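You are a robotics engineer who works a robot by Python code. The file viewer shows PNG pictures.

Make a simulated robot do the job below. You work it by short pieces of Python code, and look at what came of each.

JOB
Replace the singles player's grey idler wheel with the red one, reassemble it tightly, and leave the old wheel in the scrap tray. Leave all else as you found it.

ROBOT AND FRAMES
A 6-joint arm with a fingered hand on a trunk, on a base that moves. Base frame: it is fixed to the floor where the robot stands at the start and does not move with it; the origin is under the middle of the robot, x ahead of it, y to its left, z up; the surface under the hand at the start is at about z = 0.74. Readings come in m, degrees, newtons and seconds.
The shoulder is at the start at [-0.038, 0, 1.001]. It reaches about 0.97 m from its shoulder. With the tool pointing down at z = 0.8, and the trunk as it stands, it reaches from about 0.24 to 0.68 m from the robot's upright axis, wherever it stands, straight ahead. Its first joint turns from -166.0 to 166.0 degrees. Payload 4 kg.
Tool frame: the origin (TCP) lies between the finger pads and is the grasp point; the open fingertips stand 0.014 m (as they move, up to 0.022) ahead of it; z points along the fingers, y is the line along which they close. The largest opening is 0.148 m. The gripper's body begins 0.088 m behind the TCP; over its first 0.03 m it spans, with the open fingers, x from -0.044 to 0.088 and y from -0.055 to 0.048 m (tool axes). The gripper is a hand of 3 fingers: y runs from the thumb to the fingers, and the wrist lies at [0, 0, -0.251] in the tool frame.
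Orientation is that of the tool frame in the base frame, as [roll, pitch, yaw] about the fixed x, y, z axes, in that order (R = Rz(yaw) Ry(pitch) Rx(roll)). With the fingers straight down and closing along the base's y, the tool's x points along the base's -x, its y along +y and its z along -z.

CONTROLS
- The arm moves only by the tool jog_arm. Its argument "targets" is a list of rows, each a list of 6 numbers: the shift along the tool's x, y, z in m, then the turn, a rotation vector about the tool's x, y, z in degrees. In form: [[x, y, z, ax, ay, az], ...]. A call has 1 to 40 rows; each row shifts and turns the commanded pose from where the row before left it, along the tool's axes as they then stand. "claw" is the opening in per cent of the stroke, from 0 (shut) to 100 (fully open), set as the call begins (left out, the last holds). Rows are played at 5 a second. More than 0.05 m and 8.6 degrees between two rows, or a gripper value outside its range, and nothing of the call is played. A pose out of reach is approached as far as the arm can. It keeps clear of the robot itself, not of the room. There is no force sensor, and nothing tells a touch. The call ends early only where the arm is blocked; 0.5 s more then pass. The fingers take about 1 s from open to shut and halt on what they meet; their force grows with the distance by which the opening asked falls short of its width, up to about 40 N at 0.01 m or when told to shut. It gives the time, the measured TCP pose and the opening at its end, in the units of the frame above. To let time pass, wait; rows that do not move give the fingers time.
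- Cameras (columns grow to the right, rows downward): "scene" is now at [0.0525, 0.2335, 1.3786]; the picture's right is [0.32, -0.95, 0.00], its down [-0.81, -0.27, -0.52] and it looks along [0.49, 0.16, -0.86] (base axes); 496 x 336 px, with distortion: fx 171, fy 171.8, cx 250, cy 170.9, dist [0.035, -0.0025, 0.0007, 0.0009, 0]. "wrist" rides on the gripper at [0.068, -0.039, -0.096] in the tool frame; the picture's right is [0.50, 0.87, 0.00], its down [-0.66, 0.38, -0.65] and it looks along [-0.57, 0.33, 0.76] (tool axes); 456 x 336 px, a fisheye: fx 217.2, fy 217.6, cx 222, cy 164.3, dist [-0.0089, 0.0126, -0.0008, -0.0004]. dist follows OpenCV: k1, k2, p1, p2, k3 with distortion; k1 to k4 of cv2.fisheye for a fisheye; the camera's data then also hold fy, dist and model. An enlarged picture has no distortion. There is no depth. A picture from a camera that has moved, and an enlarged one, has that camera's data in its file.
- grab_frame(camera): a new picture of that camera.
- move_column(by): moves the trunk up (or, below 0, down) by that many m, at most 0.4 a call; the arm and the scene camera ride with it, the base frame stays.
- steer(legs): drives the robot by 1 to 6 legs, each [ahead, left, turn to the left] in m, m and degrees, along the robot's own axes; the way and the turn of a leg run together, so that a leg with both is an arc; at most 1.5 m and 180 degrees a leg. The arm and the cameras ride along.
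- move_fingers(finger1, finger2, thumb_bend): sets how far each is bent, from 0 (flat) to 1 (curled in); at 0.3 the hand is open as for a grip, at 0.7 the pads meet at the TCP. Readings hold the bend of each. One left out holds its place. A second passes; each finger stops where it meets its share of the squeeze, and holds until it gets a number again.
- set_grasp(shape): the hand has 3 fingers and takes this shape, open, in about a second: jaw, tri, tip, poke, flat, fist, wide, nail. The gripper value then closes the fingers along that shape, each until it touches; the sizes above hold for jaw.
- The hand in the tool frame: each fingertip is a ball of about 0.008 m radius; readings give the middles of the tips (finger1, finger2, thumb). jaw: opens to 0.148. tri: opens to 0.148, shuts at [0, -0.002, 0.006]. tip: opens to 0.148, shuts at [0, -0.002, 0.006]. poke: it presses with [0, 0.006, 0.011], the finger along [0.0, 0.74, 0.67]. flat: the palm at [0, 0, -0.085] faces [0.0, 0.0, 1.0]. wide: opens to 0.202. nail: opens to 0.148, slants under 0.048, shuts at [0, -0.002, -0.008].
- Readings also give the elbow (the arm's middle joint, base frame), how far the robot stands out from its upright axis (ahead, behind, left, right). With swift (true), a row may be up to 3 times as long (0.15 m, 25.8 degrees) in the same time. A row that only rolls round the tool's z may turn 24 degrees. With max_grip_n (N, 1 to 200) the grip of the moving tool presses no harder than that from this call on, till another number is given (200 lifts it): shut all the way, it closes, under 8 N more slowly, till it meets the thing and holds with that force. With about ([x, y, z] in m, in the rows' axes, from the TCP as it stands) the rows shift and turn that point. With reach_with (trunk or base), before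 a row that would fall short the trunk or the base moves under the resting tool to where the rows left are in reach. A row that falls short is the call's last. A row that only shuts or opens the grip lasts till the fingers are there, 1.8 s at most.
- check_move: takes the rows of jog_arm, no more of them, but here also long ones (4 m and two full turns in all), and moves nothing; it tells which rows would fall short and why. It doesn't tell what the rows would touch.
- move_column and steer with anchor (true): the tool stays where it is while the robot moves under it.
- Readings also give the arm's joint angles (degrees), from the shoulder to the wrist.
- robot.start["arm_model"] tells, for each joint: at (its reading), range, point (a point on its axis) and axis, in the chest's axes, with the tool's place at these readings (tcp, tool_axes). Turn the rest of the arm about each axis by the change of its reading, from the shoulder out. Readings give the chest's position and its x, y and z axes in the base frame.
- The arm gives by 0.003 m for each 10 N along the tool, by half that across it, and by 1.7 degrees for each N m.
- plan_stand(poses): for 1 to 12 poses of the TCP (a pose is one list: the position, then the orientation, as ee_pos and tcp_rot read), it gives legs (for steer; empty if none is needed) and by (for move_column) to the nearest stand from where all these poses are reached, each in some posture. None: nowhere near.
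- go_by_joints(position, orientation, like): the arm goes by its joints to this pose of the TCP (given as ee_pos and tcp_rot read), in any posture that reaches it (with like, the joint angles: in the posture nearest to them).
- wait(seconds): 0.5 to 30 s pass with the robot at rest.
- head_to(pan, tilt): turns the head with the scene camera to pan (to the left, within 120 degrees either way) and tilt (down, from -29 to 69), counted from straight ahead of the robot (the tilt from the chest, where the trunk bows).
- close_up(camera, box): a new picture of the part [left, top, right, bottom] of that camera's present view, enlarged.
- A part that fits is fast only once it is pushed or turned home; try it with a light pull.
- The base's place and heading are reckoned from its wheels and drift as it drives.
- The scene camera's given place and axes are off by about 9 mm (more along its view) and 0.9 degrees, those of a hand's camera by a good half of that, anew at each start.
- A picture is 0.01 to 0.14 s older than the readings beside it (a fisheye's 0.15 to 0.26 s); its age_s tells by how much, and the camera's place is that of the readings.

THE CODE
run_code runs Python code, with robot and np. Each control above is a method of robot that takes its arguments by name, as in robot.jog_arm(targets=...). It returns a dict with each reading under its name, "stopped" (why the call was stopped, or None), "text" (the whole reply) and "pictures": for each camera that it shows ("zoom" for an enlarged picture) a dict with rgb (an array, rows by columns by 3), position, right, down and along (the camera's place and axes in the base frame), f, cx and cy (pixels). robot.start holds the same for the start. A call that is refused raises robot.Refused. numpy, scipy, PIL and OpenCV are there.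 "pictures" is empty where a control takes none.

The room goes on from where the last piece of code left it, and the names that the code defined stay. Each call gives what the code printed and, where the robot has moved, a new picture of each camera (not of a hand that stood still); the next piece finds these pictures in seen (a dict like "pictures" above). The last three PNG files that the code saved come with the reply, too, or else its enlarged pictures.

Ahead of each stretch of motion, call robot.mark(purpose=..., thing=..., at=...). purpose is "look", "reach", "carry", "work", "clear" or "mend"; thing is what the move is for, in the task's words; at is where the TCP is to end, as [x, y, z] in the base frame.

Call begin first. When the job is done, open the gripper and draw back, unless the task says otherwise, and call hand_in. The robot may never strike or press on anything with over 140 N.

Request:
begin()

```text
The code runs in /workdir/runs/start0.
time: 0.0
ee_pos: [0.3904, -0.1234, 0.9183]
tcp_rot: [-180.0, 0.1, 179.9]
gripper_width: 0.1481
shape: jaw
bend: [0.3, 0.3, 0.3]
fingertips: [[0.0713, 0.0411, 0.0057], [-0.0713, 0.0411, 0.0062], [0.0005, -0.0819, 0.0061]]
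joint angles: [17.8, 6.4, 0.0, 109.8, 4.3, 53.1, -110.1]
elbow: [0.1069, -0.026, 1.3473]
trunk travel left (down, up): [-0.15, 0.167]
robot x, y, heading: [-0.0018, 0.002, -0.1]
stands out: [0.473, 0.316, 0.359, 0.26]
chest position: [-0.0675, 0.0002, 1.007]
chest axes: [[0.9806, 0.0, -0.196], [0.0, 1.0, 0.0], [0.196, 0.0, 0.9806]]
head pan, tilt: [18.4, 58.9]
at 0 s; pictures: scene, wrist
```

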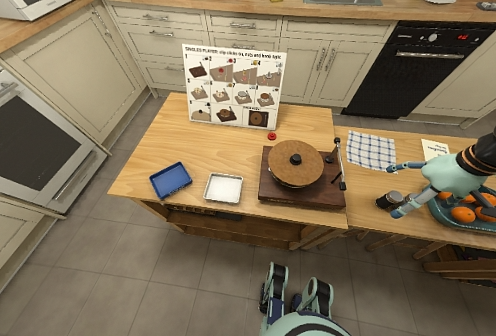

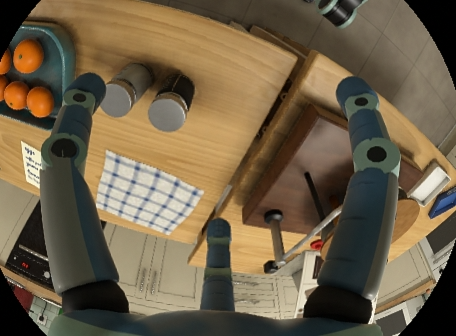

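```python
from PIL import Image
import cv2
print(robot.start.keys())
print(robot.start['arm_model'])
def save(p,name,scale=1):
    im=Image.fromarray(p['rgb'])
    if scale!=1: im=im.resize((int(im.width*scale),int(im.height*scale)),Image.LANCZOS)
    im.save(name)
r1=robot.close_up(camera='scene',box=[175,38,295,135])
z=r1['pictures']['zoom']; print({k:v for k,v in z.items() if k!='rgb'}, z['rgb'].shape)
save(z,'a.png',2)
r2=robot.close_up(camera='scene',box=[250,125,360,220])
save(r2['pictures']['zoom'],'b.png',2)
r3=robot.close_up(camera='scene',box=[140,140,260,220])
save(r3['pictures']['zoom'],'c.png',2)
```

```text
dict_keys(['stopped', 'text', 'time', 'ee_pos', 'tcp_rot', 'gripper_width', 'shape', 'bend', 'fingertips', 'joint angles', 'elbow', 'trunk travel left (down, up)', 'robot x, y, heading', 'stands out', 'chest position', 'chest axes', 'head pan, tilt', 'pictures', 'arm_model'])
{'at': [17.79, 6.36, 0.0, 109.8, 4.29, 53.14, -110.05], 'range': [[-164.0, 164.0], [-84.0, 118.0], [0.0, 0.0], [2.0, 147.0], [-164.0, 164.0], [-115.0, 115.0], [-172.0, 172.0]], 'point': [[0.03, 0.0, -0.1675], [0.03, 0.0, 0.0], [0.0418, -0.0038, 0.1116], [0.1055, -0.0242, 0.3679], [0.2159, -0.0597, 0.3533], [0.4168, -0.1241, 0.2496], [0.4305, -0.1241, 0.181]], 'axis': [[0.0, 0.0, -1.0], [0.3056, 0.9522, 0.0], [0.0, 0.0, 0.0], [0.3056, 0.9522, 0.0], [0.8546, -0.2743, -0.4409], [0.3362, 0.9394, 0.0672], [0.1961, 0.0, -0.9806]], 'slides': [False, False, False, False, False, False, False], 'tcp': [0.4659, -0.1241, 0.0038], 'tool_axes': [[-0.9806, 0.0, -0.1961], [0.0, 1.0, 0.0], [0.1961, 0.0, -0.9806]]}
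{'position': array([0.0525, 0.2335, 1.3786]), 'right': array([ 0.3157, -0.9489,  0.    ]), 'down': array([-0.8127, -0.2704, -0.5161]), 'along': array([ 0.4897,  0.1629, -0.8565]), 'f': 599.0, 'cx': 299.9, 'cy': 454.9, 'age_s': 0.028} (331, 496, 3)
at 0 s; pictures: a.png, b.png, c.png
```

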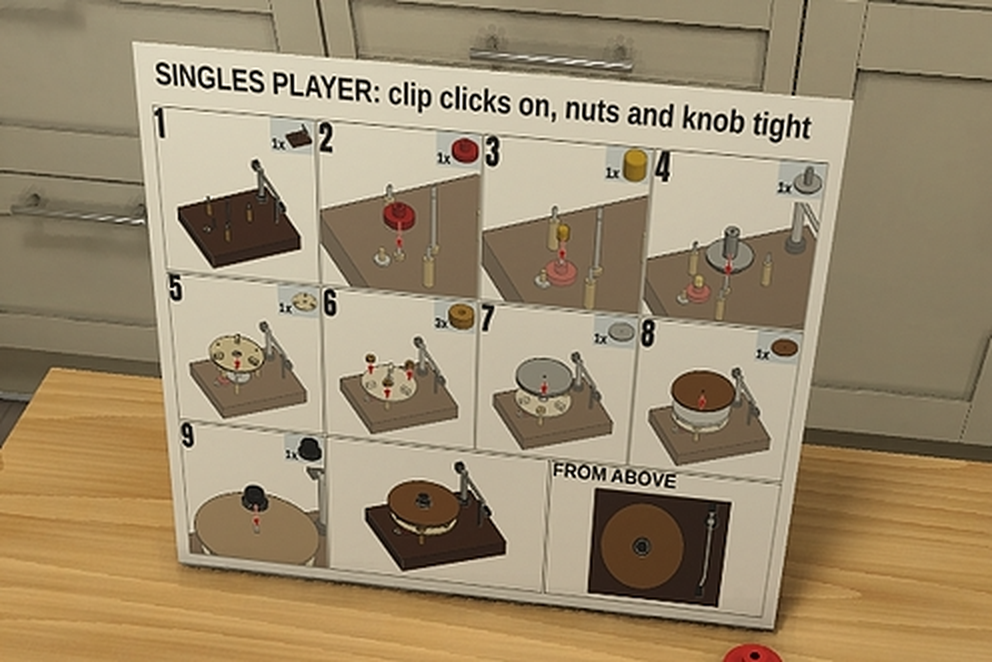

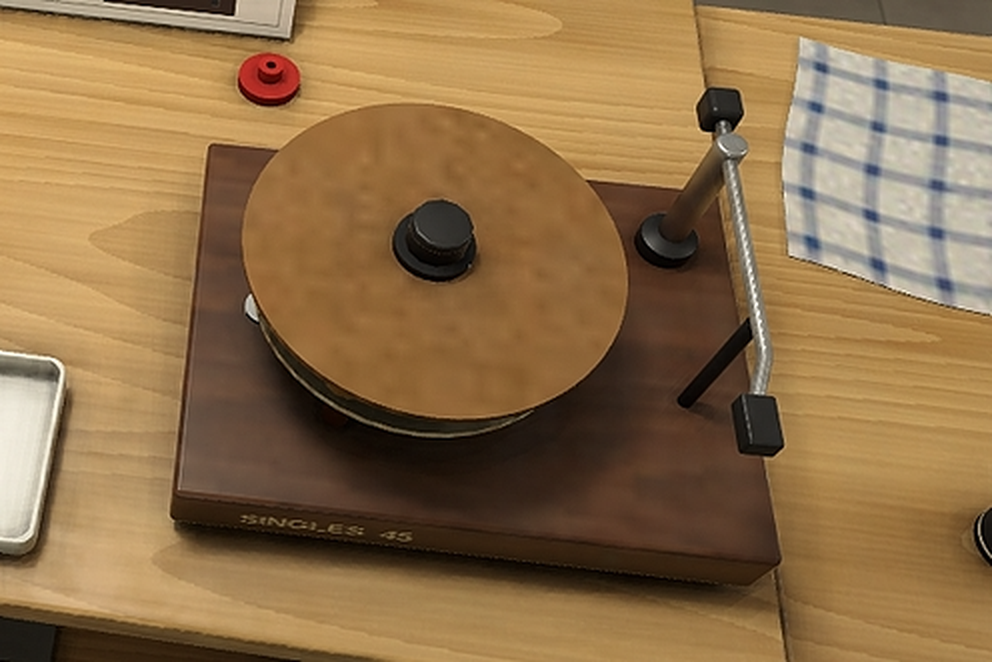

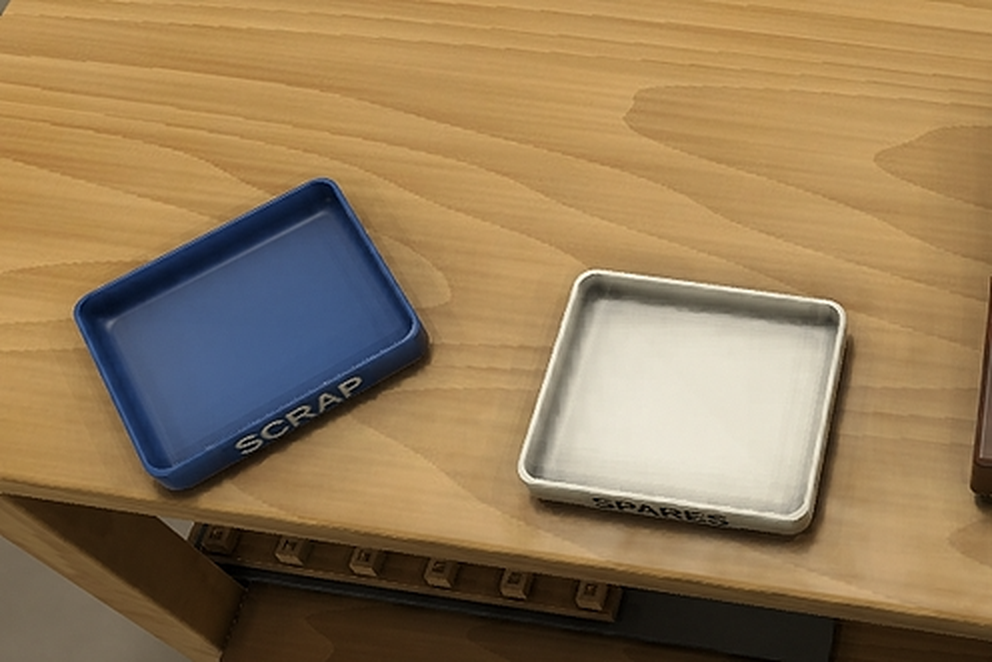

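```python
def cu(box,name,cam='scene',scale=2):
    r=robot.close_up(camera=cam,box=list(box))
    z=r['pictures']['zoom']; save(z,name,scale); return z
cu([183,50,238,87],'a.png')
cu([228,53,283,90],'b.png')
cu([183,75,238,112],'c.png')
```

```text
at 0 s; pictures: a.png, b.png, c.png
```

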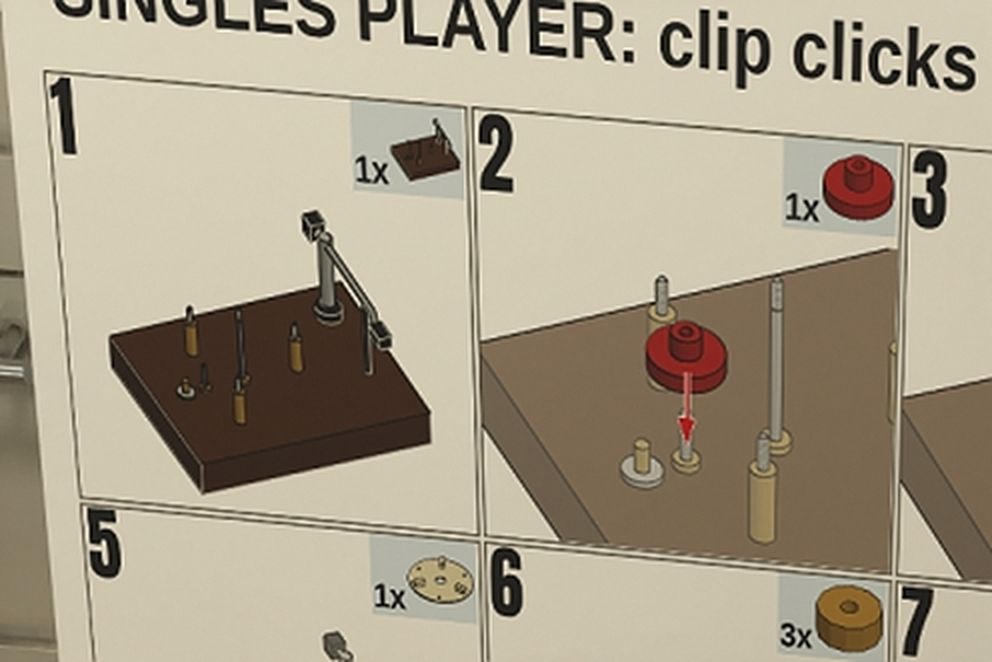

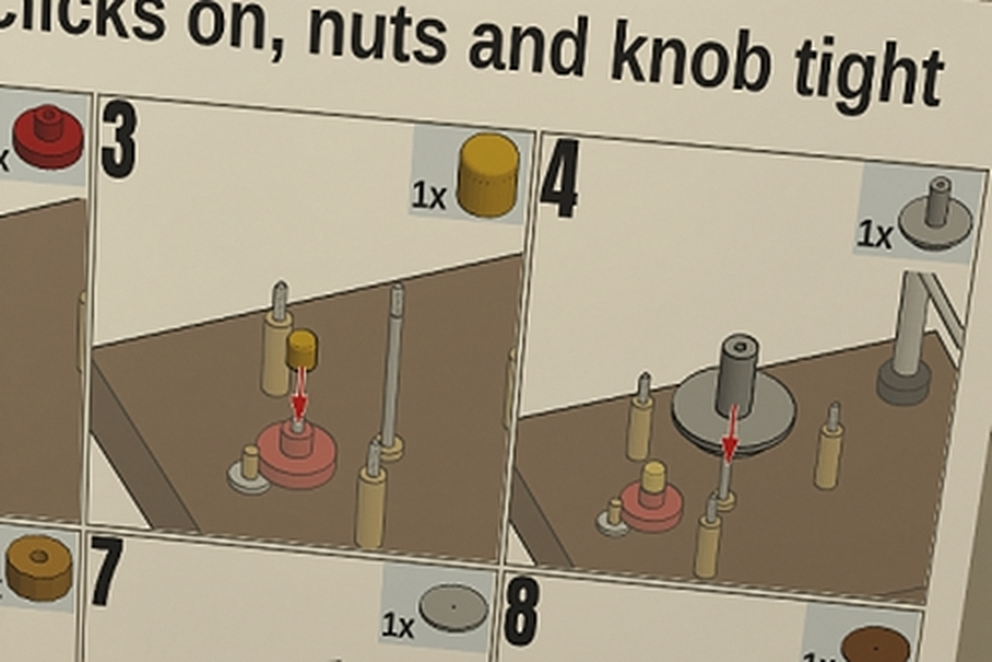

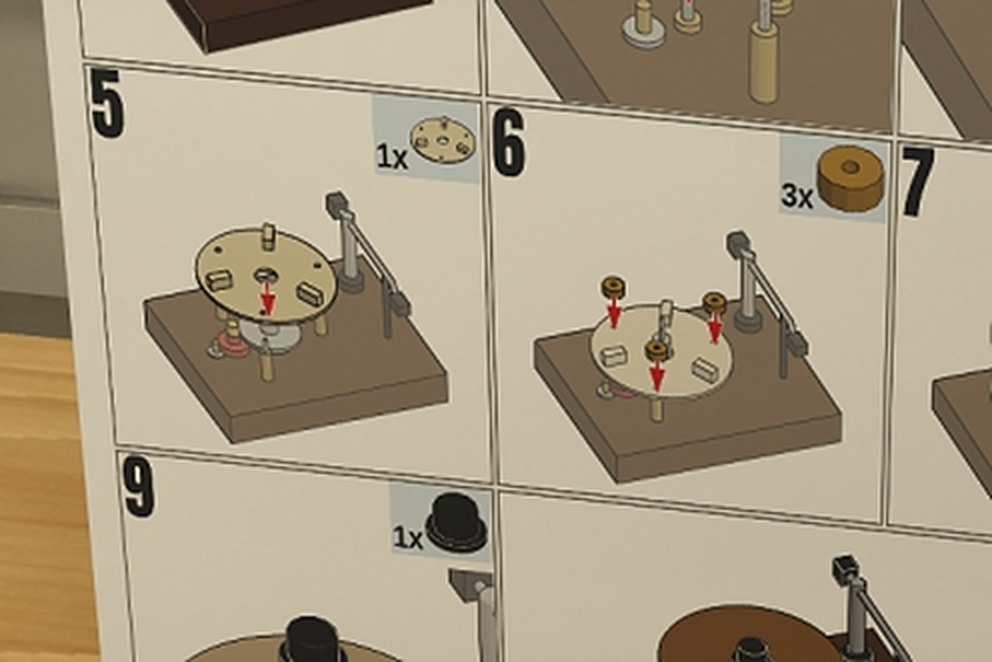

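```python
cu([228,78,283,115],'a.png')
cu([186,97,241,134],'b.png')
cu([228,98,283,135],'c.png')
```

```text
at 0 s; pictures: a.png, b.png, c.png
```

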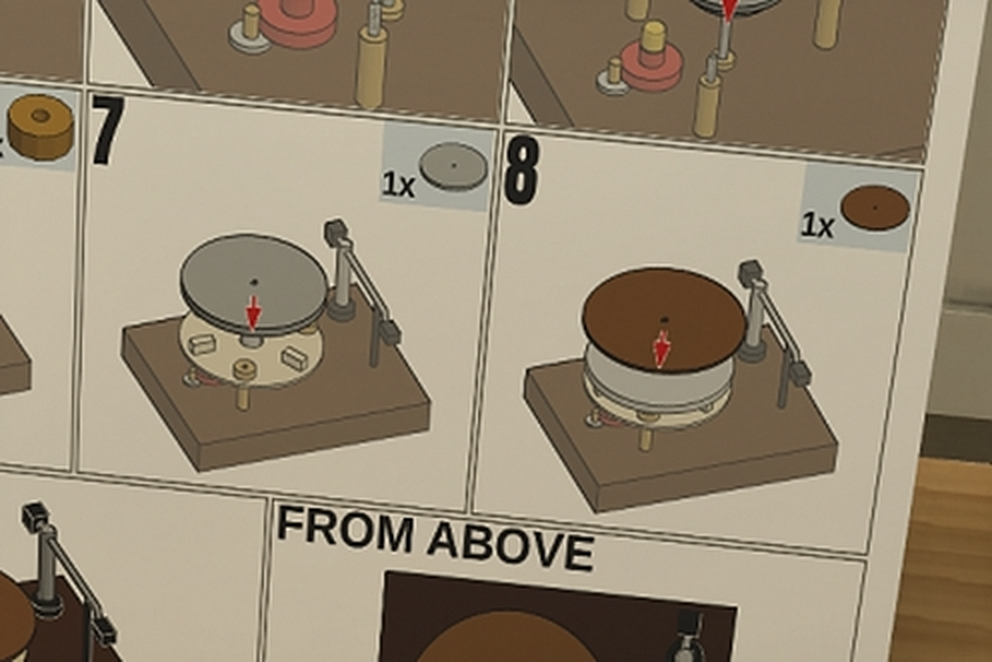

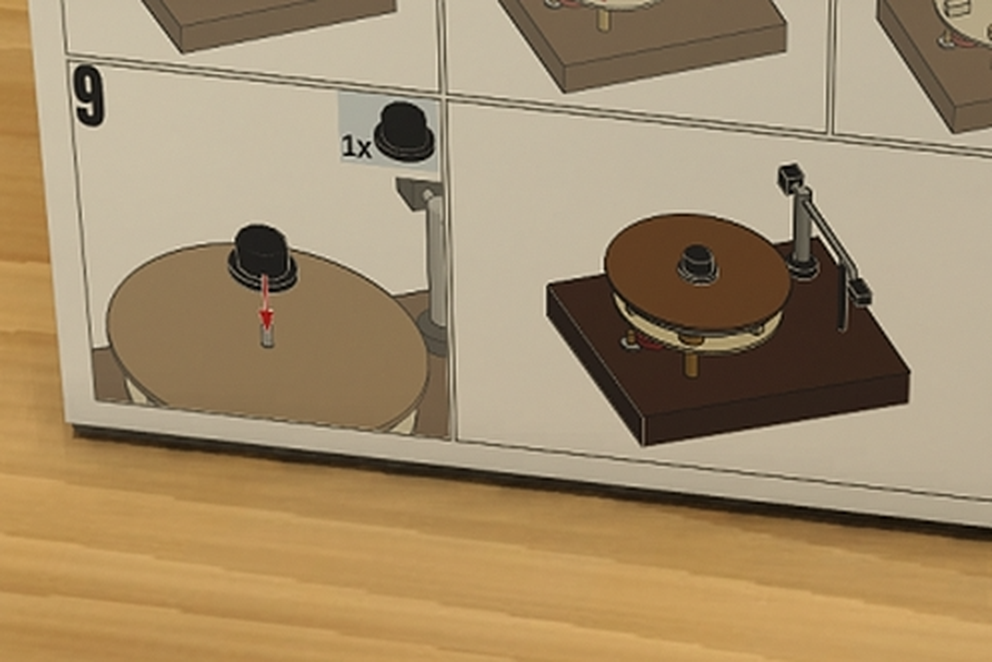

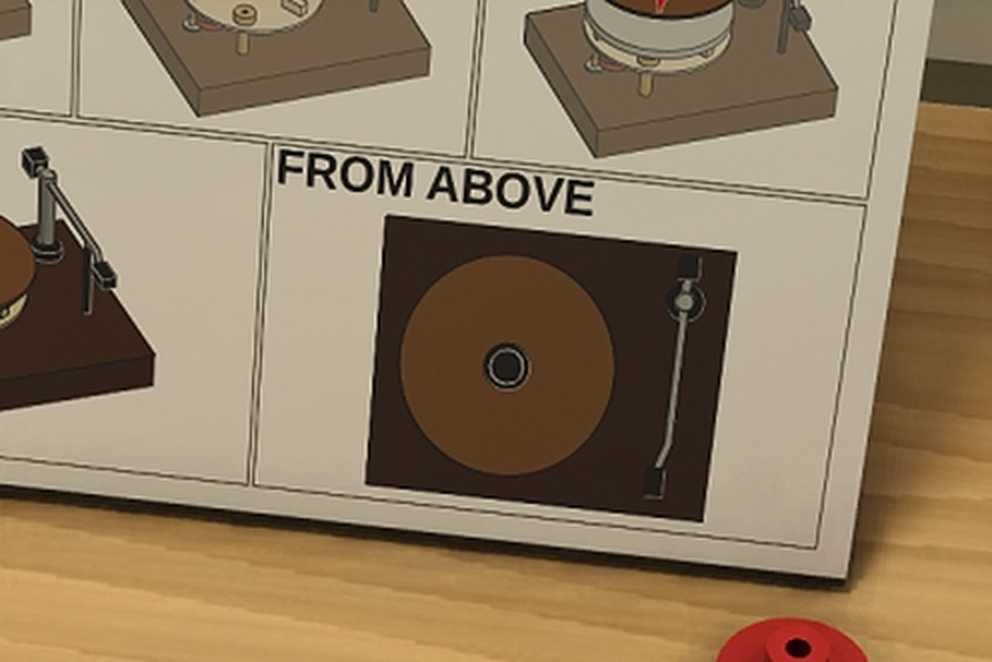

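```python
from scipy.spatial.transform import Rotation as Rot
from scipy.optimize import least_squares
np.set_printoptions(precision=4,suppress=True,linewidth=160)
for c,p in robot.start['pictures'].items(): print(c,{k:v for k,v in p.items() if k!='rgb'})
def axes(p):
    M=np.array([p['right'],p['down'],p['along']],float).T
    U,_,Vt=np.linalg.svd(M); return U@Vt
def ray(p,u,v):
    m=p.get('model'); 
    if 'dist' in p and p['dist'] is not None:
        K=np.array([[p['f'],0,p['cx']],[0,p.get('fy',p['f']),p['cy']],[0,0,1.]])
        pts=np.array([[[u,v]]],float)
        if len(p['dist'])==4: q=cv2.fisheye.undistortPoints(pts,K,np.array(p['dist'],float))[0,0]
        else: q=cv2.undistortPoints(pts,K,np.array(p['dist'],float))[0,0]
    else: q=np.array([(u-p['cx'])/p['f'],(v-p['cy'])/p.get('fy',p['f'])])
    d=axes(p)@np.array([q[0],q[1],1.]); return np.array(p['position'],float),d/np.linalg.norm(d)
def proj(p,X):
    X=np.atleast_2d(np.array(X,float)); c=(X-np.array(p['position']))@axes(p)
    if 'dist' in p and p['dist'] is not None:
        K=np.array([[p['f'],0,p['cx']],[0,p.get('fy',p['f']),p['cy']],[0,0,1.]])
        if len(p['dist'])==4: return cv2.fisheye.projectPoints(c[None],np.zeros(3),np.zeros(3),K,np.array(p['dist'],float))[0][0]
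        return cv2.projectPoints(c,np.zeros(3),np.zeros(3),K,np.array(p['dist'],float))[0][:,0]
    return np.c_[p['f']*c[:,0]/c[:,2]+p['cx'],p.get('fy',p['f'])*c[:,1]/c[:,2]+p['cy']]
def onz(p,u,v,z):
    o,d=ray(p,u,v); return o+d*(z-o[2])/d[2]
def tri(rays):
    A=np.zeros((3,3));b=np.zeros(3)
    for o,d in rays:
        P=np.eye(3)-np.outer(d,d);A+=P;b+=P@o
    X=np.linalg.solve(A,b)
    return X,[np.linalg.norm(np.cross(X-o,d)) for o,d in rays]
def h(u): return (u+0.5)/2-0.5
def r2(p,u,v): return ray(p,h(u),h(v))
def z2(p,u,v,z): return onz(p,h(u),h(v),z)
S0=cu([250,125,360,220],'a.png')
W0=cu([230,90,440,300],'b.png','wrist')
W1=cu([250,190,350,290],'c.png','wrist')
print({k:v for k,v in W0.items() if k!='rgb'})
```

```text
scene {'position': array([0.0525, 0.2335, 1.3786]), 'right': array([ 0.3157, -0.9489,  0.    ]), 'down': array([-0.8127, -0.2704, -0.5161]), 'along': array([ 0.4897,  0.1629, -0.8565]), 'f': 171.0, 'cx': 250.0, 'cy': 170.9, 'fy': 171.8, 'dist': array([ 0.035 , -0.0025,  0.0007,  0.0009,  0.    ]), 'model': 'radial', 'age_s': 0.028}
wrist {'position': array([ 0.3227, -0.1639,  1.0157]), 'right': array([-0.4995,  0.8663,  0.0008]), 'down': array([0.6556, 0.3774, 0.6539]), 'along': array([ 0.5662,  0.3271, -0.7565]), 'f': 217.2, 'cx': 222.0, 'cy': 164.3, 'fy': 217.6, 'dist': array([-0.0089,  0.0126, -0.0008, -0.0004]), 'model': 'fisheye', 'age_s': 0.235}
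{'position': array([ 0.3227, -0.1639,  1.0157]), 'right': array([-0.4995,  0.8663,  0.0008]), 'down': array([0.6556, 0.3774, 0.6539]), 'along': array([ 0.5662,  0.3271, -0.7565]), 'f': 168.0, 'cx': 95.5, 'cy': 95.5, 'age_s': 0.235}
at 0 s; pictures: a.png, b.png, c.png
```

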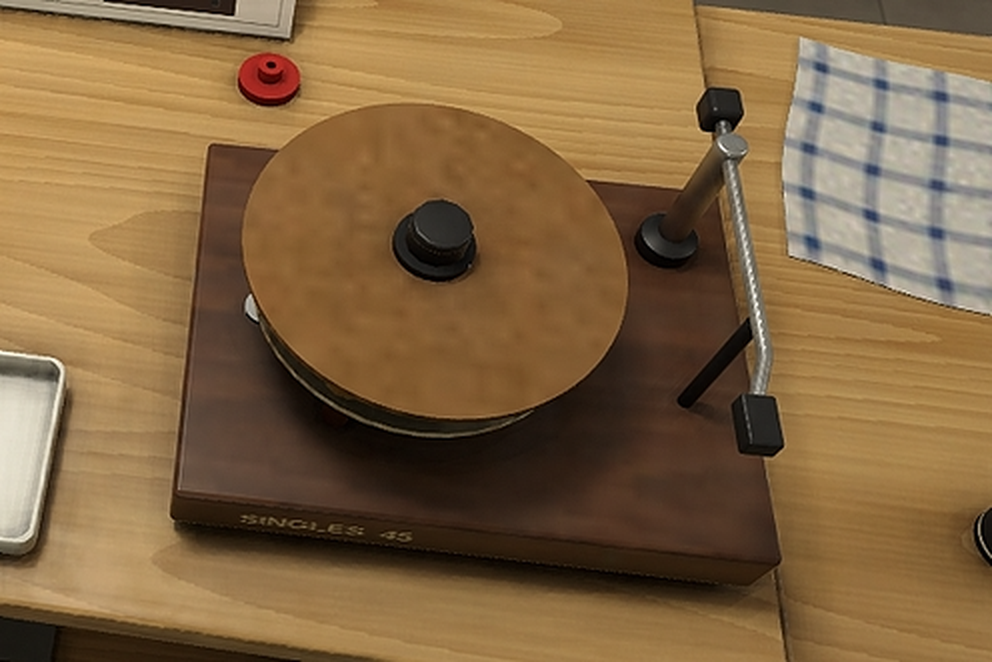

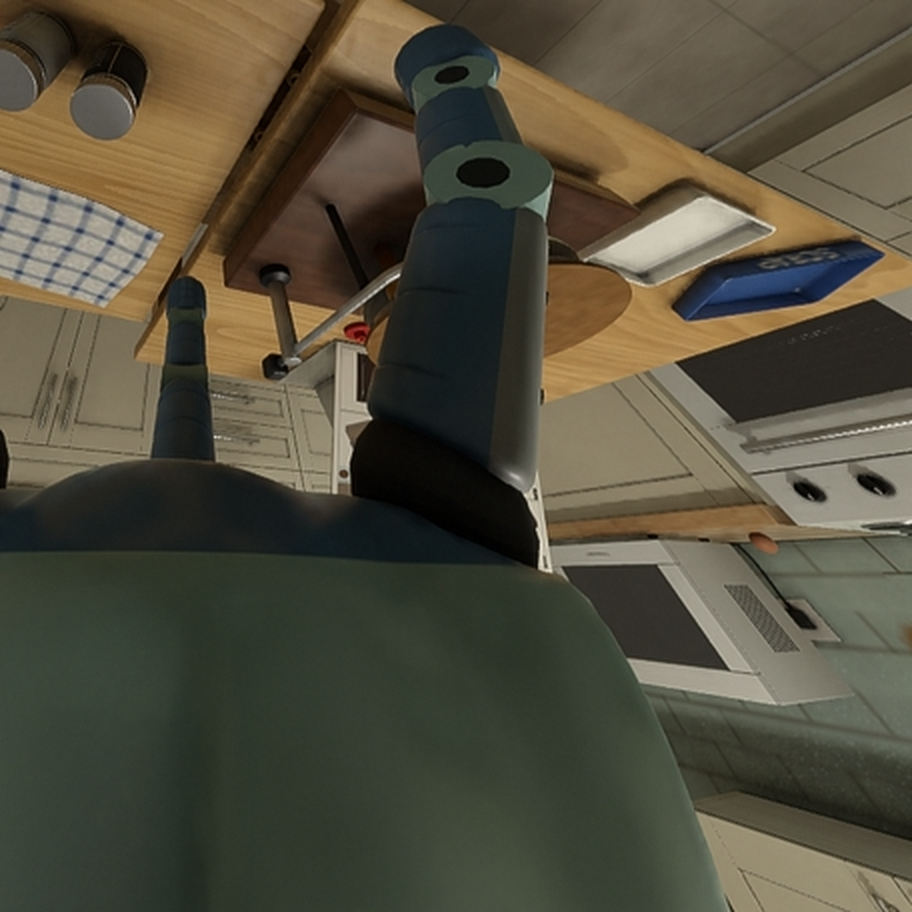

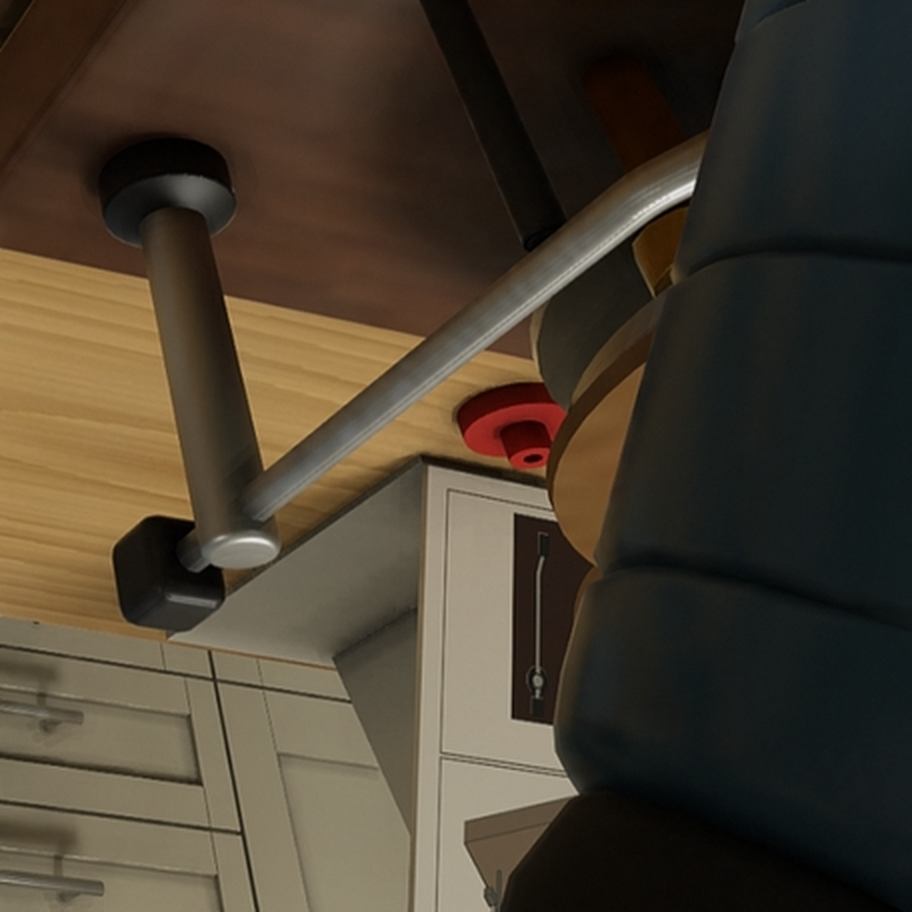

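```python
for n,a,b,W in [('pillar top',(732,145),(241,548),W1),('red hole',(271,65),(533,458),W1),('corner',(779,563),(357,109),W0),('rest',(684,402),(331,207),W0),('sheet corner',(292,38),(424,458),W1),('cornerbot',(766,584),(341,90),W0)]:
    print(n,tri([r2(S0,*a),r2(W,*b)]))
S1=cu([275,140,320,175],'a.png')
S2=cu([258,155,318,200],'b.png')
S3=cu([258,125,288,148],'c.png')
print(S1['f'],S2['f'],S3['f'])
```

```text
pillar top (array([0.5326, 0.0561, 0.894 ]), [np.float64(0.0015502334393110411), np.float64(0.0015502334393111199)])
red hole (array([0.6272, 0.3128, 0.774 ]), [np.float64(0.003886836980122376), np.float64(0.0038868369801224258)])
corner (array([ 0.3552, -0.0143,  0.8052]), [np.float64(0.004287511561168332), np.float64(0.004287511561168356)])
rest (array([0.4313, 0.0375, 0.806 ]), [np.float64(0.0033798076588625555), np.float64(0.0033798076588625607)])
sheet corner (array([0.6688, 0.3071, 0.7593]), [np.float64(0.0027108977432362216), np.float64(0.0027108977432363382)])
cornerbot (array([ 0.3543, -0.0188,  0.7808]), [np.float64(0.004595643535550417), np.float64(0.004595643535550271)])
1625.7 1264.1 2475.3
at 0 s; pictures: a.png, b.png, c.png
```

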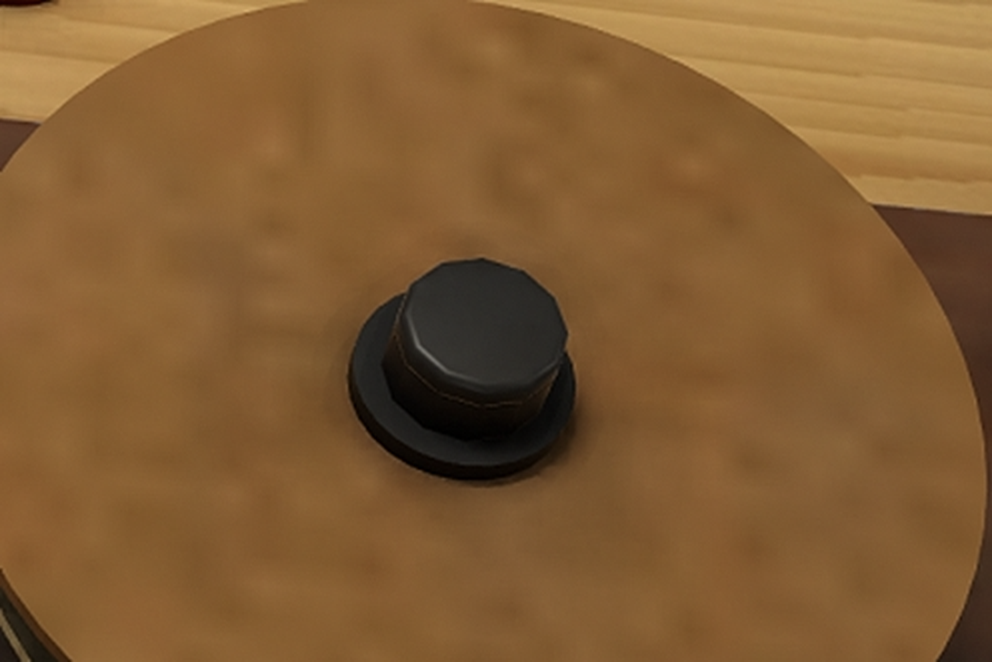

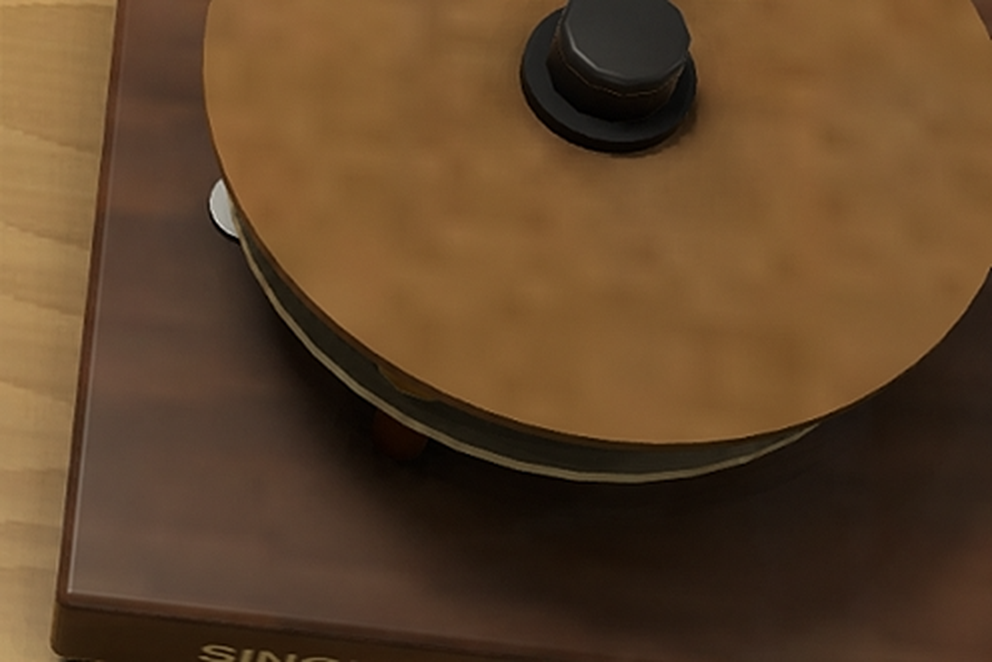

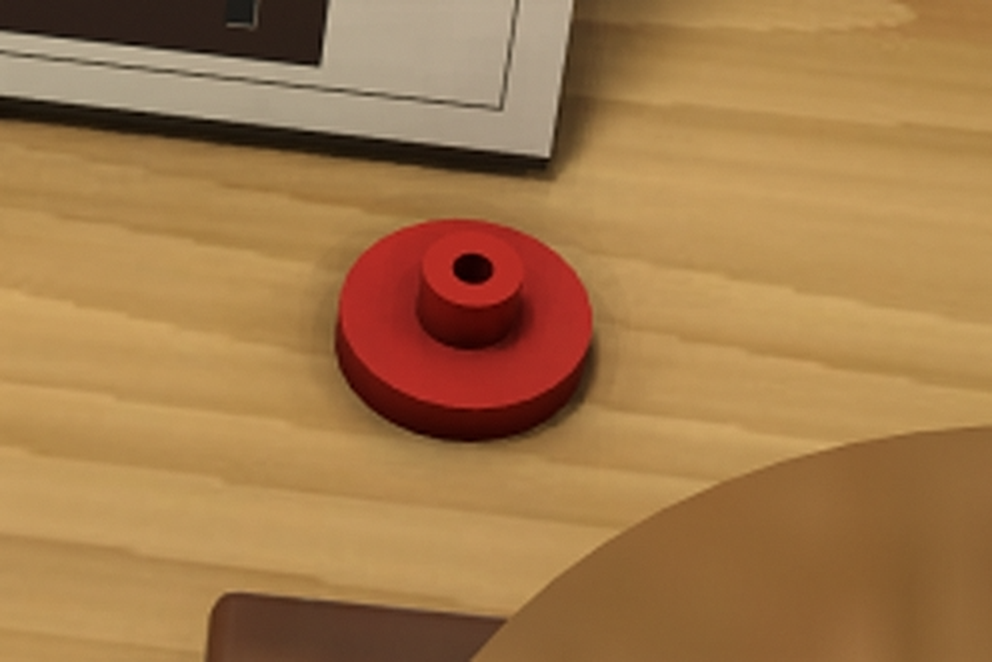

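```python
SA=robot.close_up(camera='scene',box=[100,80,370,260])['pictures']['zoom']
def topdown(p,z,xr,yr,res,name,grid=0.05):
    xs=np.arange(xr[1],xr[0],-res); ys=np.arange(yr[1],yr[0],-res)
    Y,X=np.meshgrid(ys,xs); P=np.c_[X.ravel(),Y.ravel(),np.full(X.size,z)]
    uv=proj(p,P).reshape(len(xs),len(ys),2).astype(np.float32)
    im=cv2.remap(p['rgb'],uv[...,0],uv[...,1],cv2.INTER_CUBIC)
    im=np.ascontiguousarray(im)
    if grid:
        for x in np.arange(np.ceil(xr[0]/grid)*grid,xr[1],grid):
            r=int(round((xr[1]-x)/res)); ov=im.copy(); cv2.line(ov,(0,r),(im.shape[1],r),(0,255,255),1); im=cv2.addWeighted(ov,.35,im,.65,0); cv2.putText(im,'%.3f'%x,(2,r-2),0,0.4,(255,255,255),1)
        for y in np.arange(np.ceil(yr[0]/grid)*grid,yr[1],grid):
            c=int(round((yr[1]-y)/res)); ov=im.copy(); cv2.line(ov,(c,0),(c,im.shape[0]),(0,255,255),1); im=cv2.addWeighted(ov,.35,im,.65,0); cv2.putText(im,'%.3f'%y,(c+2,12),0,0.4,(255,255,255),1)
    Image.fromarray(im).save(name); return im
topdown(SA,0.762,(0.1,0.95),(-0.15,1.0),0.001,'a.png')
# mat outline
def fitcirc(P):
    P=np.array(P)[:,:2];A=np.c_[2*P,np.ones(len(P))];s=np.linalg.lstsq(A,(P**2).sum(1),rcond=None)[0]
    r=np.sqrt(s[2]+s[0]**2+s[1]**2);return s[:2],r,np.std(np.linalg.norm(P-s[:2],axis=1))
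pts=[(243,230),(290,138),(410,103),(550,145),(627,270),(560,394),(460,418),(320,372)]
for z in (0.85,0.86,0.87): print(z,fitcirc([z2(S0,*q,z) for q in pts]))
Z=cu([395,130,496,225],'b.png')
Z2=cu([230,230,380,336],'c.png')
```

```text
0.85 (array([0.4516, 0.1879]), np.float64(0.10186540096989646), np.float64(0.0006847668430055763))
0.86 (array([0.4441, 0.1888]), np.float64(0.09993832187474179), np.float64(0.0006718124948594047))
0.87 (array([0.4365, 0.1897]), np.float64(0.09801124277958709), np.float64(0.0006588581467132245))
at 0 s; pictures: a.png, b.png, c.png
```

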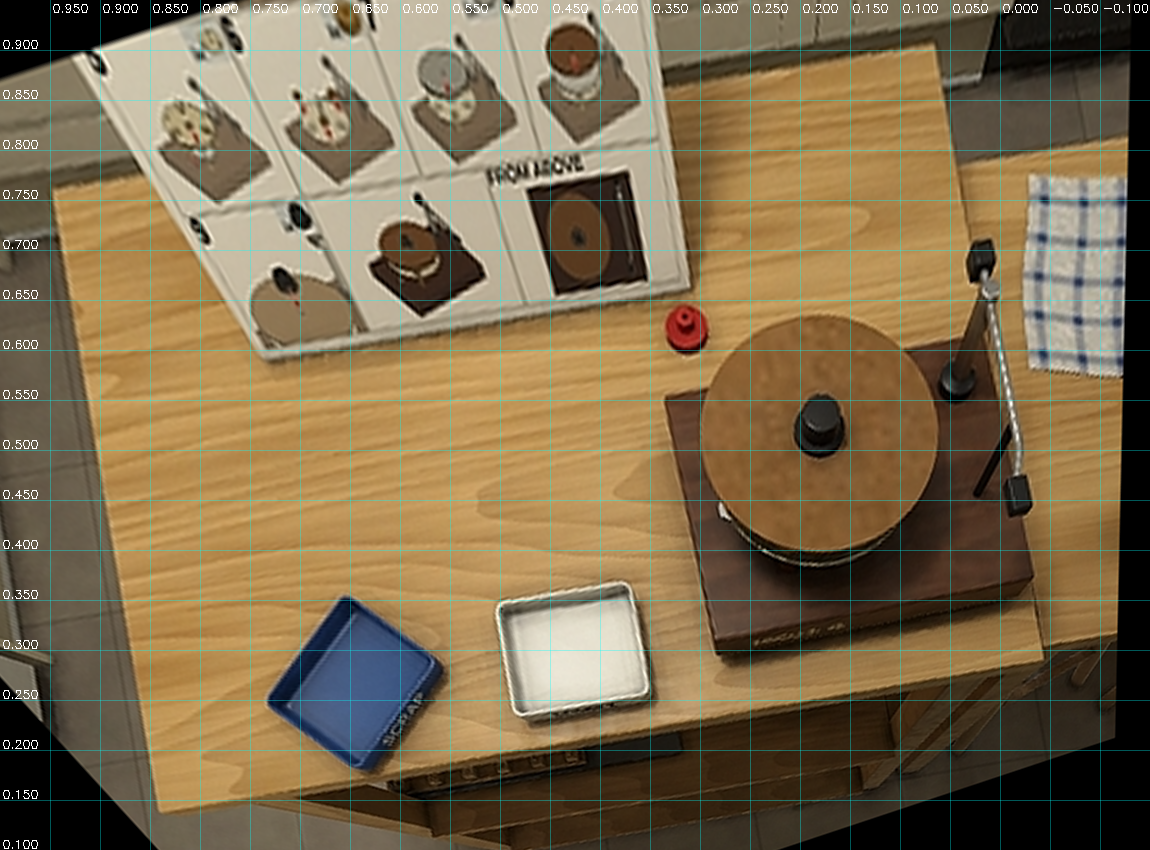

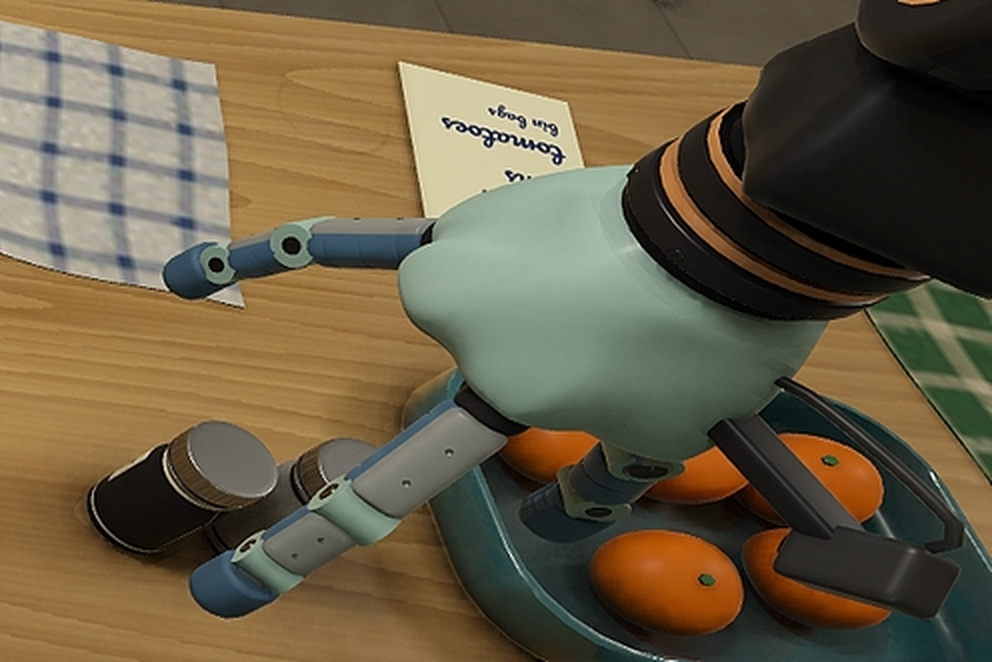

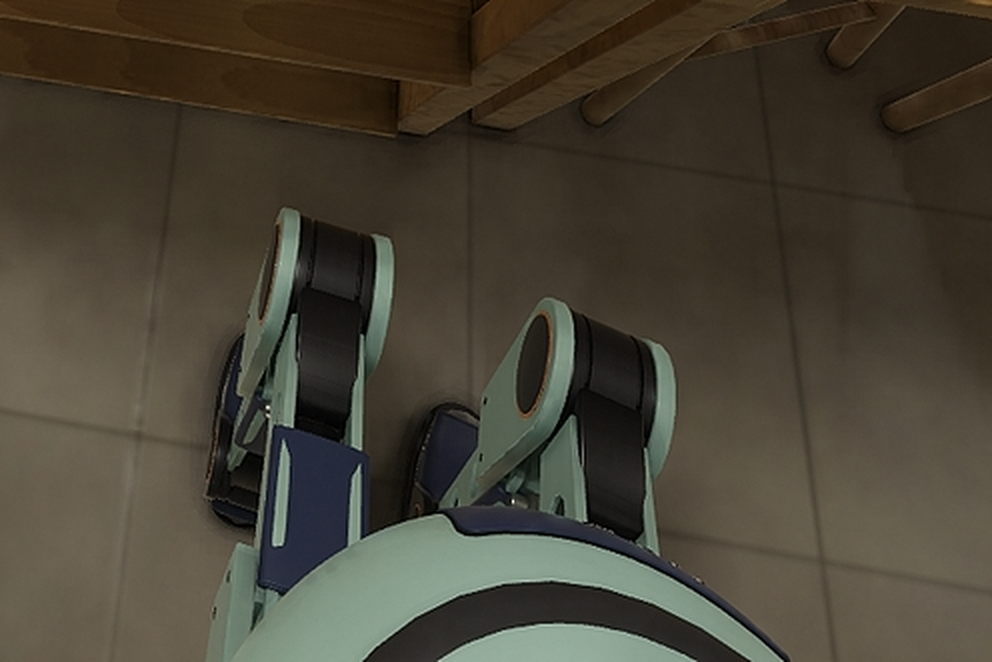

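```python
def Rof(rpy): return Rot.from_euler('xyz',rpy,degrees=True).as_matrix()
st=robot.start
Rt=Rof(st['tcp_rot']); pt=np.array(st['ee_pos'])
WF=st['pictures']['wrist']
print('cam in tool',Rt.T@(WF['position']-pt), Rt.T@axes(WF))
def in_plane(p,uv,ang,off,two=True):
    o,d=(r2 if two else ray)(p,*uv); o=Rt.T@(o-pt); d=Rt.T@d
    e=np.array([np.cos(ang),np.sin(ang),0]); n=np.array([-np.sin(ang),np.cos(ang),0])
    if n@o<0:n=-n
    t=(off-n@o)/(n@d); X=o+t*d; return np.round([X@e,X[2]],4)
a1=np.radians(30)
for n,uv in [('pip',(483,173)),('dip',(451,74))]: print(n,[in_plane(W0,uv,a1,o) for o in (0.007,0.009,0.011)])
print('tip',in_plane(W0,(447,70),a1,0))
for n,uv in [('pip',(291,245)),('dip',(217,265))]: print(n,[in_plane(Z,uv,np.radians(150),o) for o in (0.007,0.009,0.011)])
print(in_plane(Z,(188,275),np.radians(150),0),in_plane(Z,(435,248),np.radians(150),0))
WL=cu([10,50,170,330],'a.png','wrist')
WR=cu([310,60,430,220],'b.png','wrist')
for z in (0.4,0.5): print('knee',z2(Z2,290,210,z),z2(Z2,550,300,z))
print('foot',z2(Z2,240,335,0.03),z2(Z2,450,405,0.03),'leg',z2(Z2,400,133,0),z2(Z2,0,75,0))
```

```text
cam in tool [ 0.0675 -0.0406 -0.0975] [[ 0.501  -0.6561 -0.5643]
 [ 0.8654  0.3786  0.3281]
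 [-0.0017 -0.6528  0.7575]]
pip [array([ 0.0669, -0.0466]), array([ 0.066 , -0.0483]), array([ 0.065 , -0.0499])]
dip [array([ 0.079 , -0.0131]), array([ 0.0777, -0.0159]), array([ 0.0764, -0.0186])]
tip [ 0.0839 -0.001 ]
pip [array([ 0.0585, -0.0538]), array([ 0.0578, -0.0555]), array([ 0.0571, -0.0572])]
dip [array([ 0.0694, -0.0218]), array([ 0.0686, -0.0236]), array([ 0.0679, -0.0255])]
[ 0.0762 -0.0006] [ 0.0314 -0.0907]
knee [0.142  0.1473 0.4   ] [ 0.1456 -0.0543  0.4   ]
knee [0.1329 0.1561 0.5   ] [ 0.1361 -0.0249  0.5   ]
foot [0.0493 0.1345 0.03  ] [ 0.0588 -0.0808  0.03  ] leg [0.2937 0.0128 0.    ] [0.2073 0.4691 0.    ]
at 0 s; pictures: a.png, b.png
```

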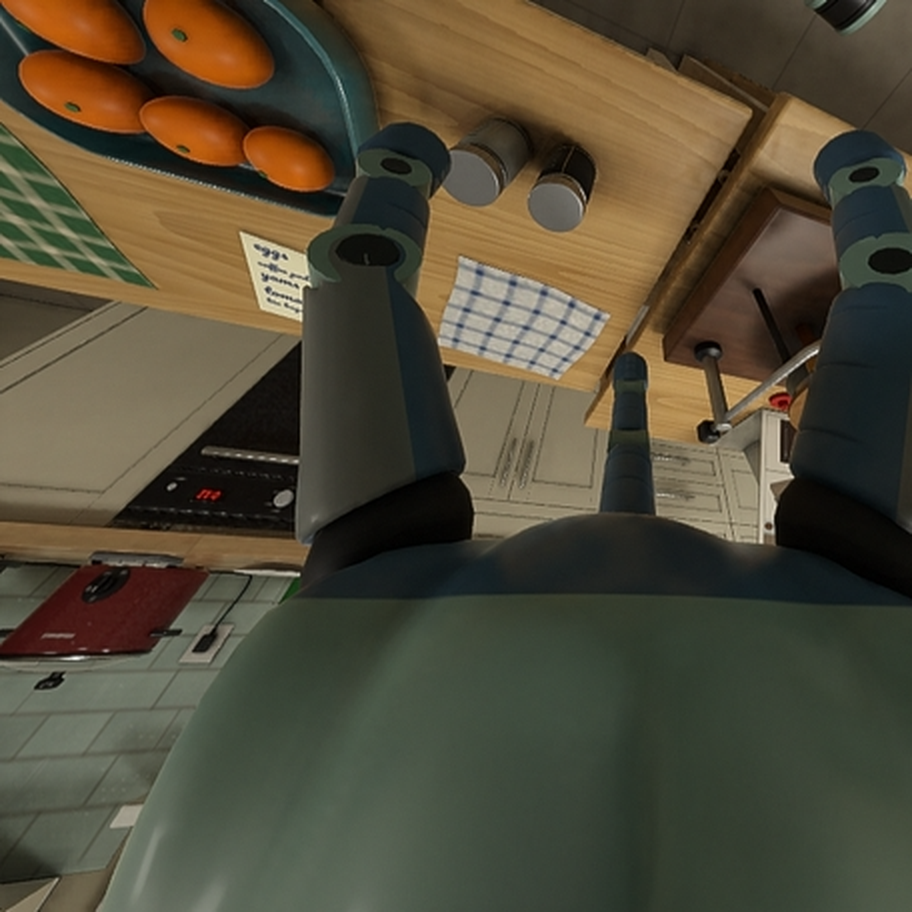

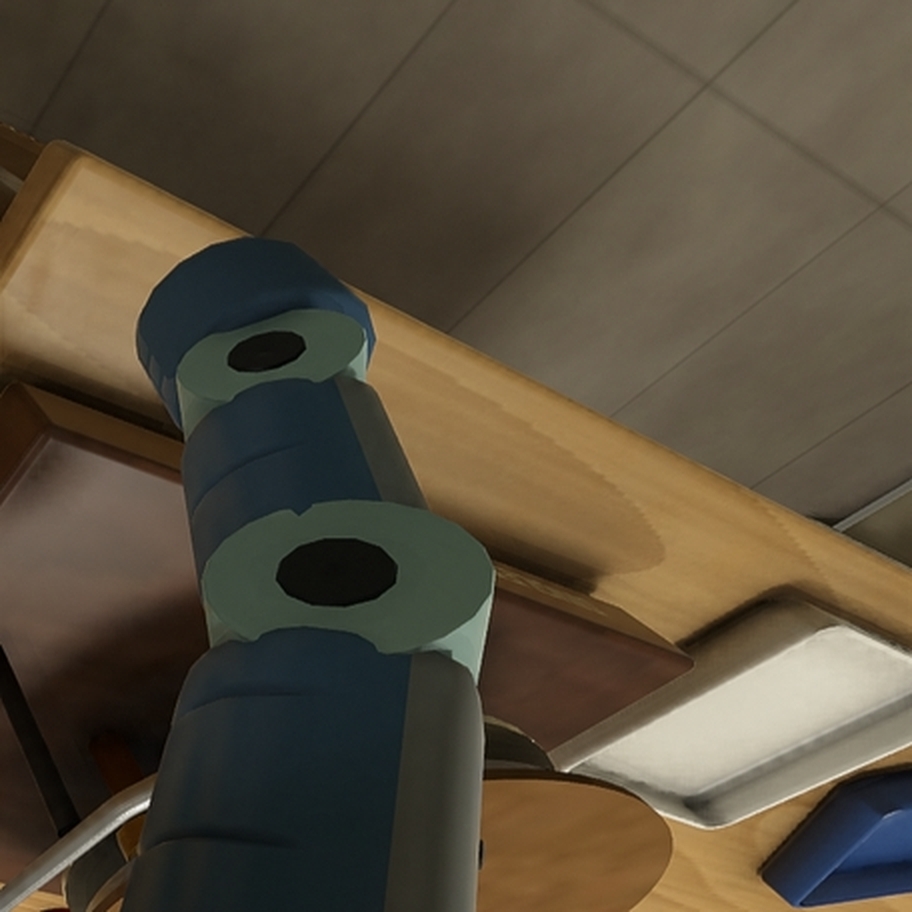

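```python
LOG=[]
def rec(r,tag=''):
    global last
    last=r; LOG.append((tag,r)); return r
def brief(r):
    print('t',r['time'],'pos',np.array(r['ee_pos']),'rot',r['tcp_rot'],'w',r['gripper_width'],'J',r['joint angles'],'stop',r['stopped'])
rec(robot.start,'start')
TH=np.radians(9.7)
def uv2xy(u,v): return np.array([u*np.cos(TH)-v*np.sin(TH),u*np.sin(TH)+v*np.cos(TH)])
goal=uv2xy(0.04,0.30); print(goal)
robot.mark(purpose='reach',thing='knob of the singles player',at=[0.44,0.19,0.99])
r=rec(robot.jog_arm(targets=[[0,0,-0.02,0,0,0],[0,0,-0.03,0,0,0],[0,0,-0.02,0,0,0]]),'lift'); brief(r)
print(r['text'])
WA=robot.close_up(camera='wrist',box=[230,130,400,300])['pictures']['zoom']
save(WA,'a.png',2)
```

```text
[-0.0111  0.3025]
t 1.1 pos [ 0.3914 -0.1249  0.9883] rot [-180.0, 0.1, 179.9] w 0.1481 J [18.3, 1.9, 0.0, 103.5, 3.9, 63.9, -109.7] stop None
time: 1.1
ee_pos: [0.3914, -0.1249, 0.9883]
tcp_rot: [-180.0, 0.1, 179.9]
gripper_width: 0.1481
shape: jaw
bend: [0.3, 0.3, 0.3]
fingertips: [[0.0713, 0.0411, 0.0057], [-0.0713, 0.0411, 0.0062], [0.0005, -0.0819, 0.0061]]
joint angles: [18.3, 1.9, 0.0, 103.5, 3.9, 63.9, -109.7]
elbow: [0.0797, -0.0158, 1.3568]
joints allow a turn about the tool's z of: [280.0, -60.0]
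trunk travel left (down, up): [-0.15, 0.167]
robot x, y, heading: [-0.0018, 0.002, -0.1]
stands out: [0.474, 0.316, 0.359, 0.26]
chest position: [-0.0674, 0.0002, 1.007]
chest axes: [[0.9806, 0.0, -0.1962], [0.0, 1.0, 0.0], [0.1962, 0.0, 0.9806]]
head pan, tilt: [18.4, 58.9]
at 1 s; pictures: scene, wrist, a.png
```

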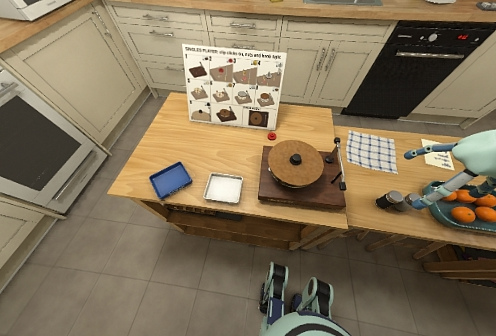

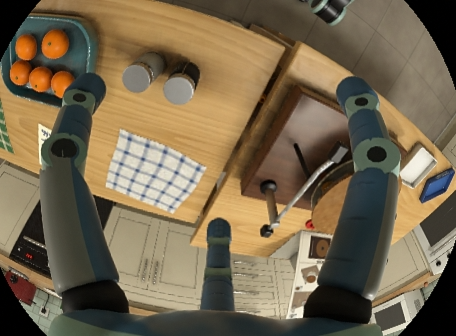

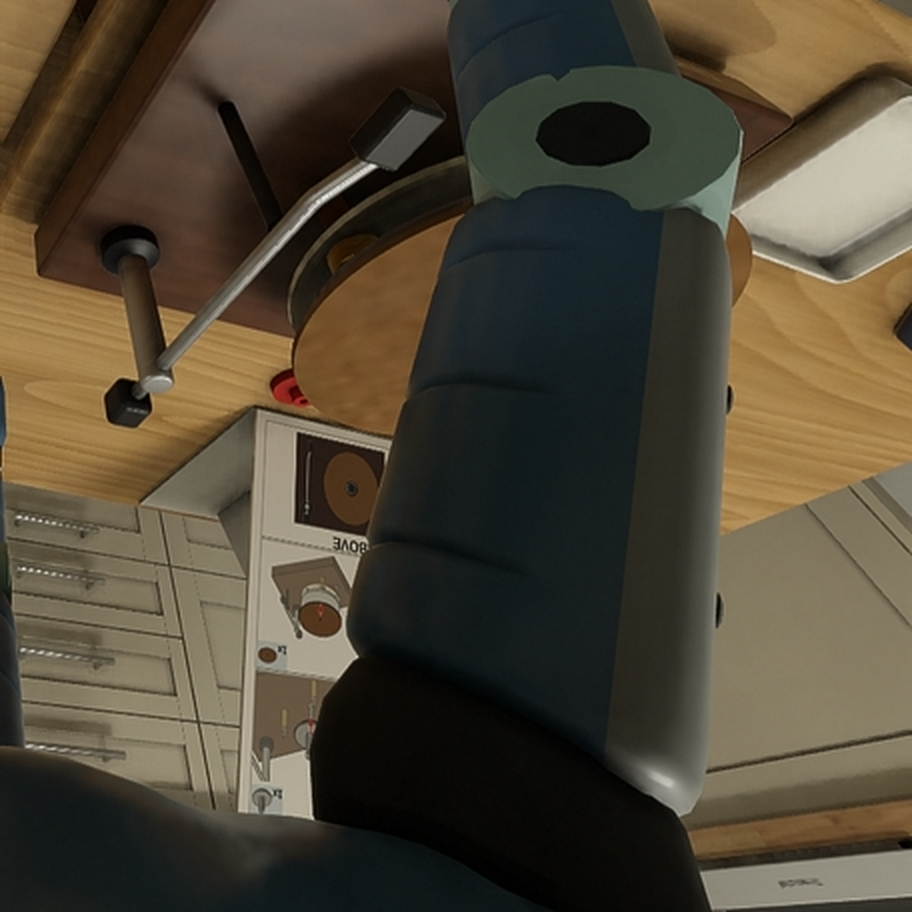

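```python
p=last['pictures']['wrist']; print(Rof(last['tcp_rot']).T@(p['position']-np.array(last['ee_pos'])), p['position'])
r=rec(robot.steer(legs=[[0.017,0.300,9.8]]),'steer'); brief(r); print(r['robot x, y, heading'],r['chest position'],r['chest axes'])
r=rec(robot.head_to(pan=-22,tilt=56),'head'); brief(r); print(r['robot x, y, heading'],r['chest position'],r['chest axes'])
for c,p in r['pictures'].items(): print(c,{k:v for k,v in p.items() if k!='rgb'})
```

```text
Traceback (most recent call last):
  File "code9", line 2, in <module>
    p=last['pictures']['wrist']; print(Rof(last['tcp_rot']).T@(p['position']-np.array(last['ee_pos'])), p['position'])
      ~~~~~~~~~~~~~~~~^^^^^^^^^
KeyError: 'wrist'
at 1 s; pictures: none, as the robot has not moved
```

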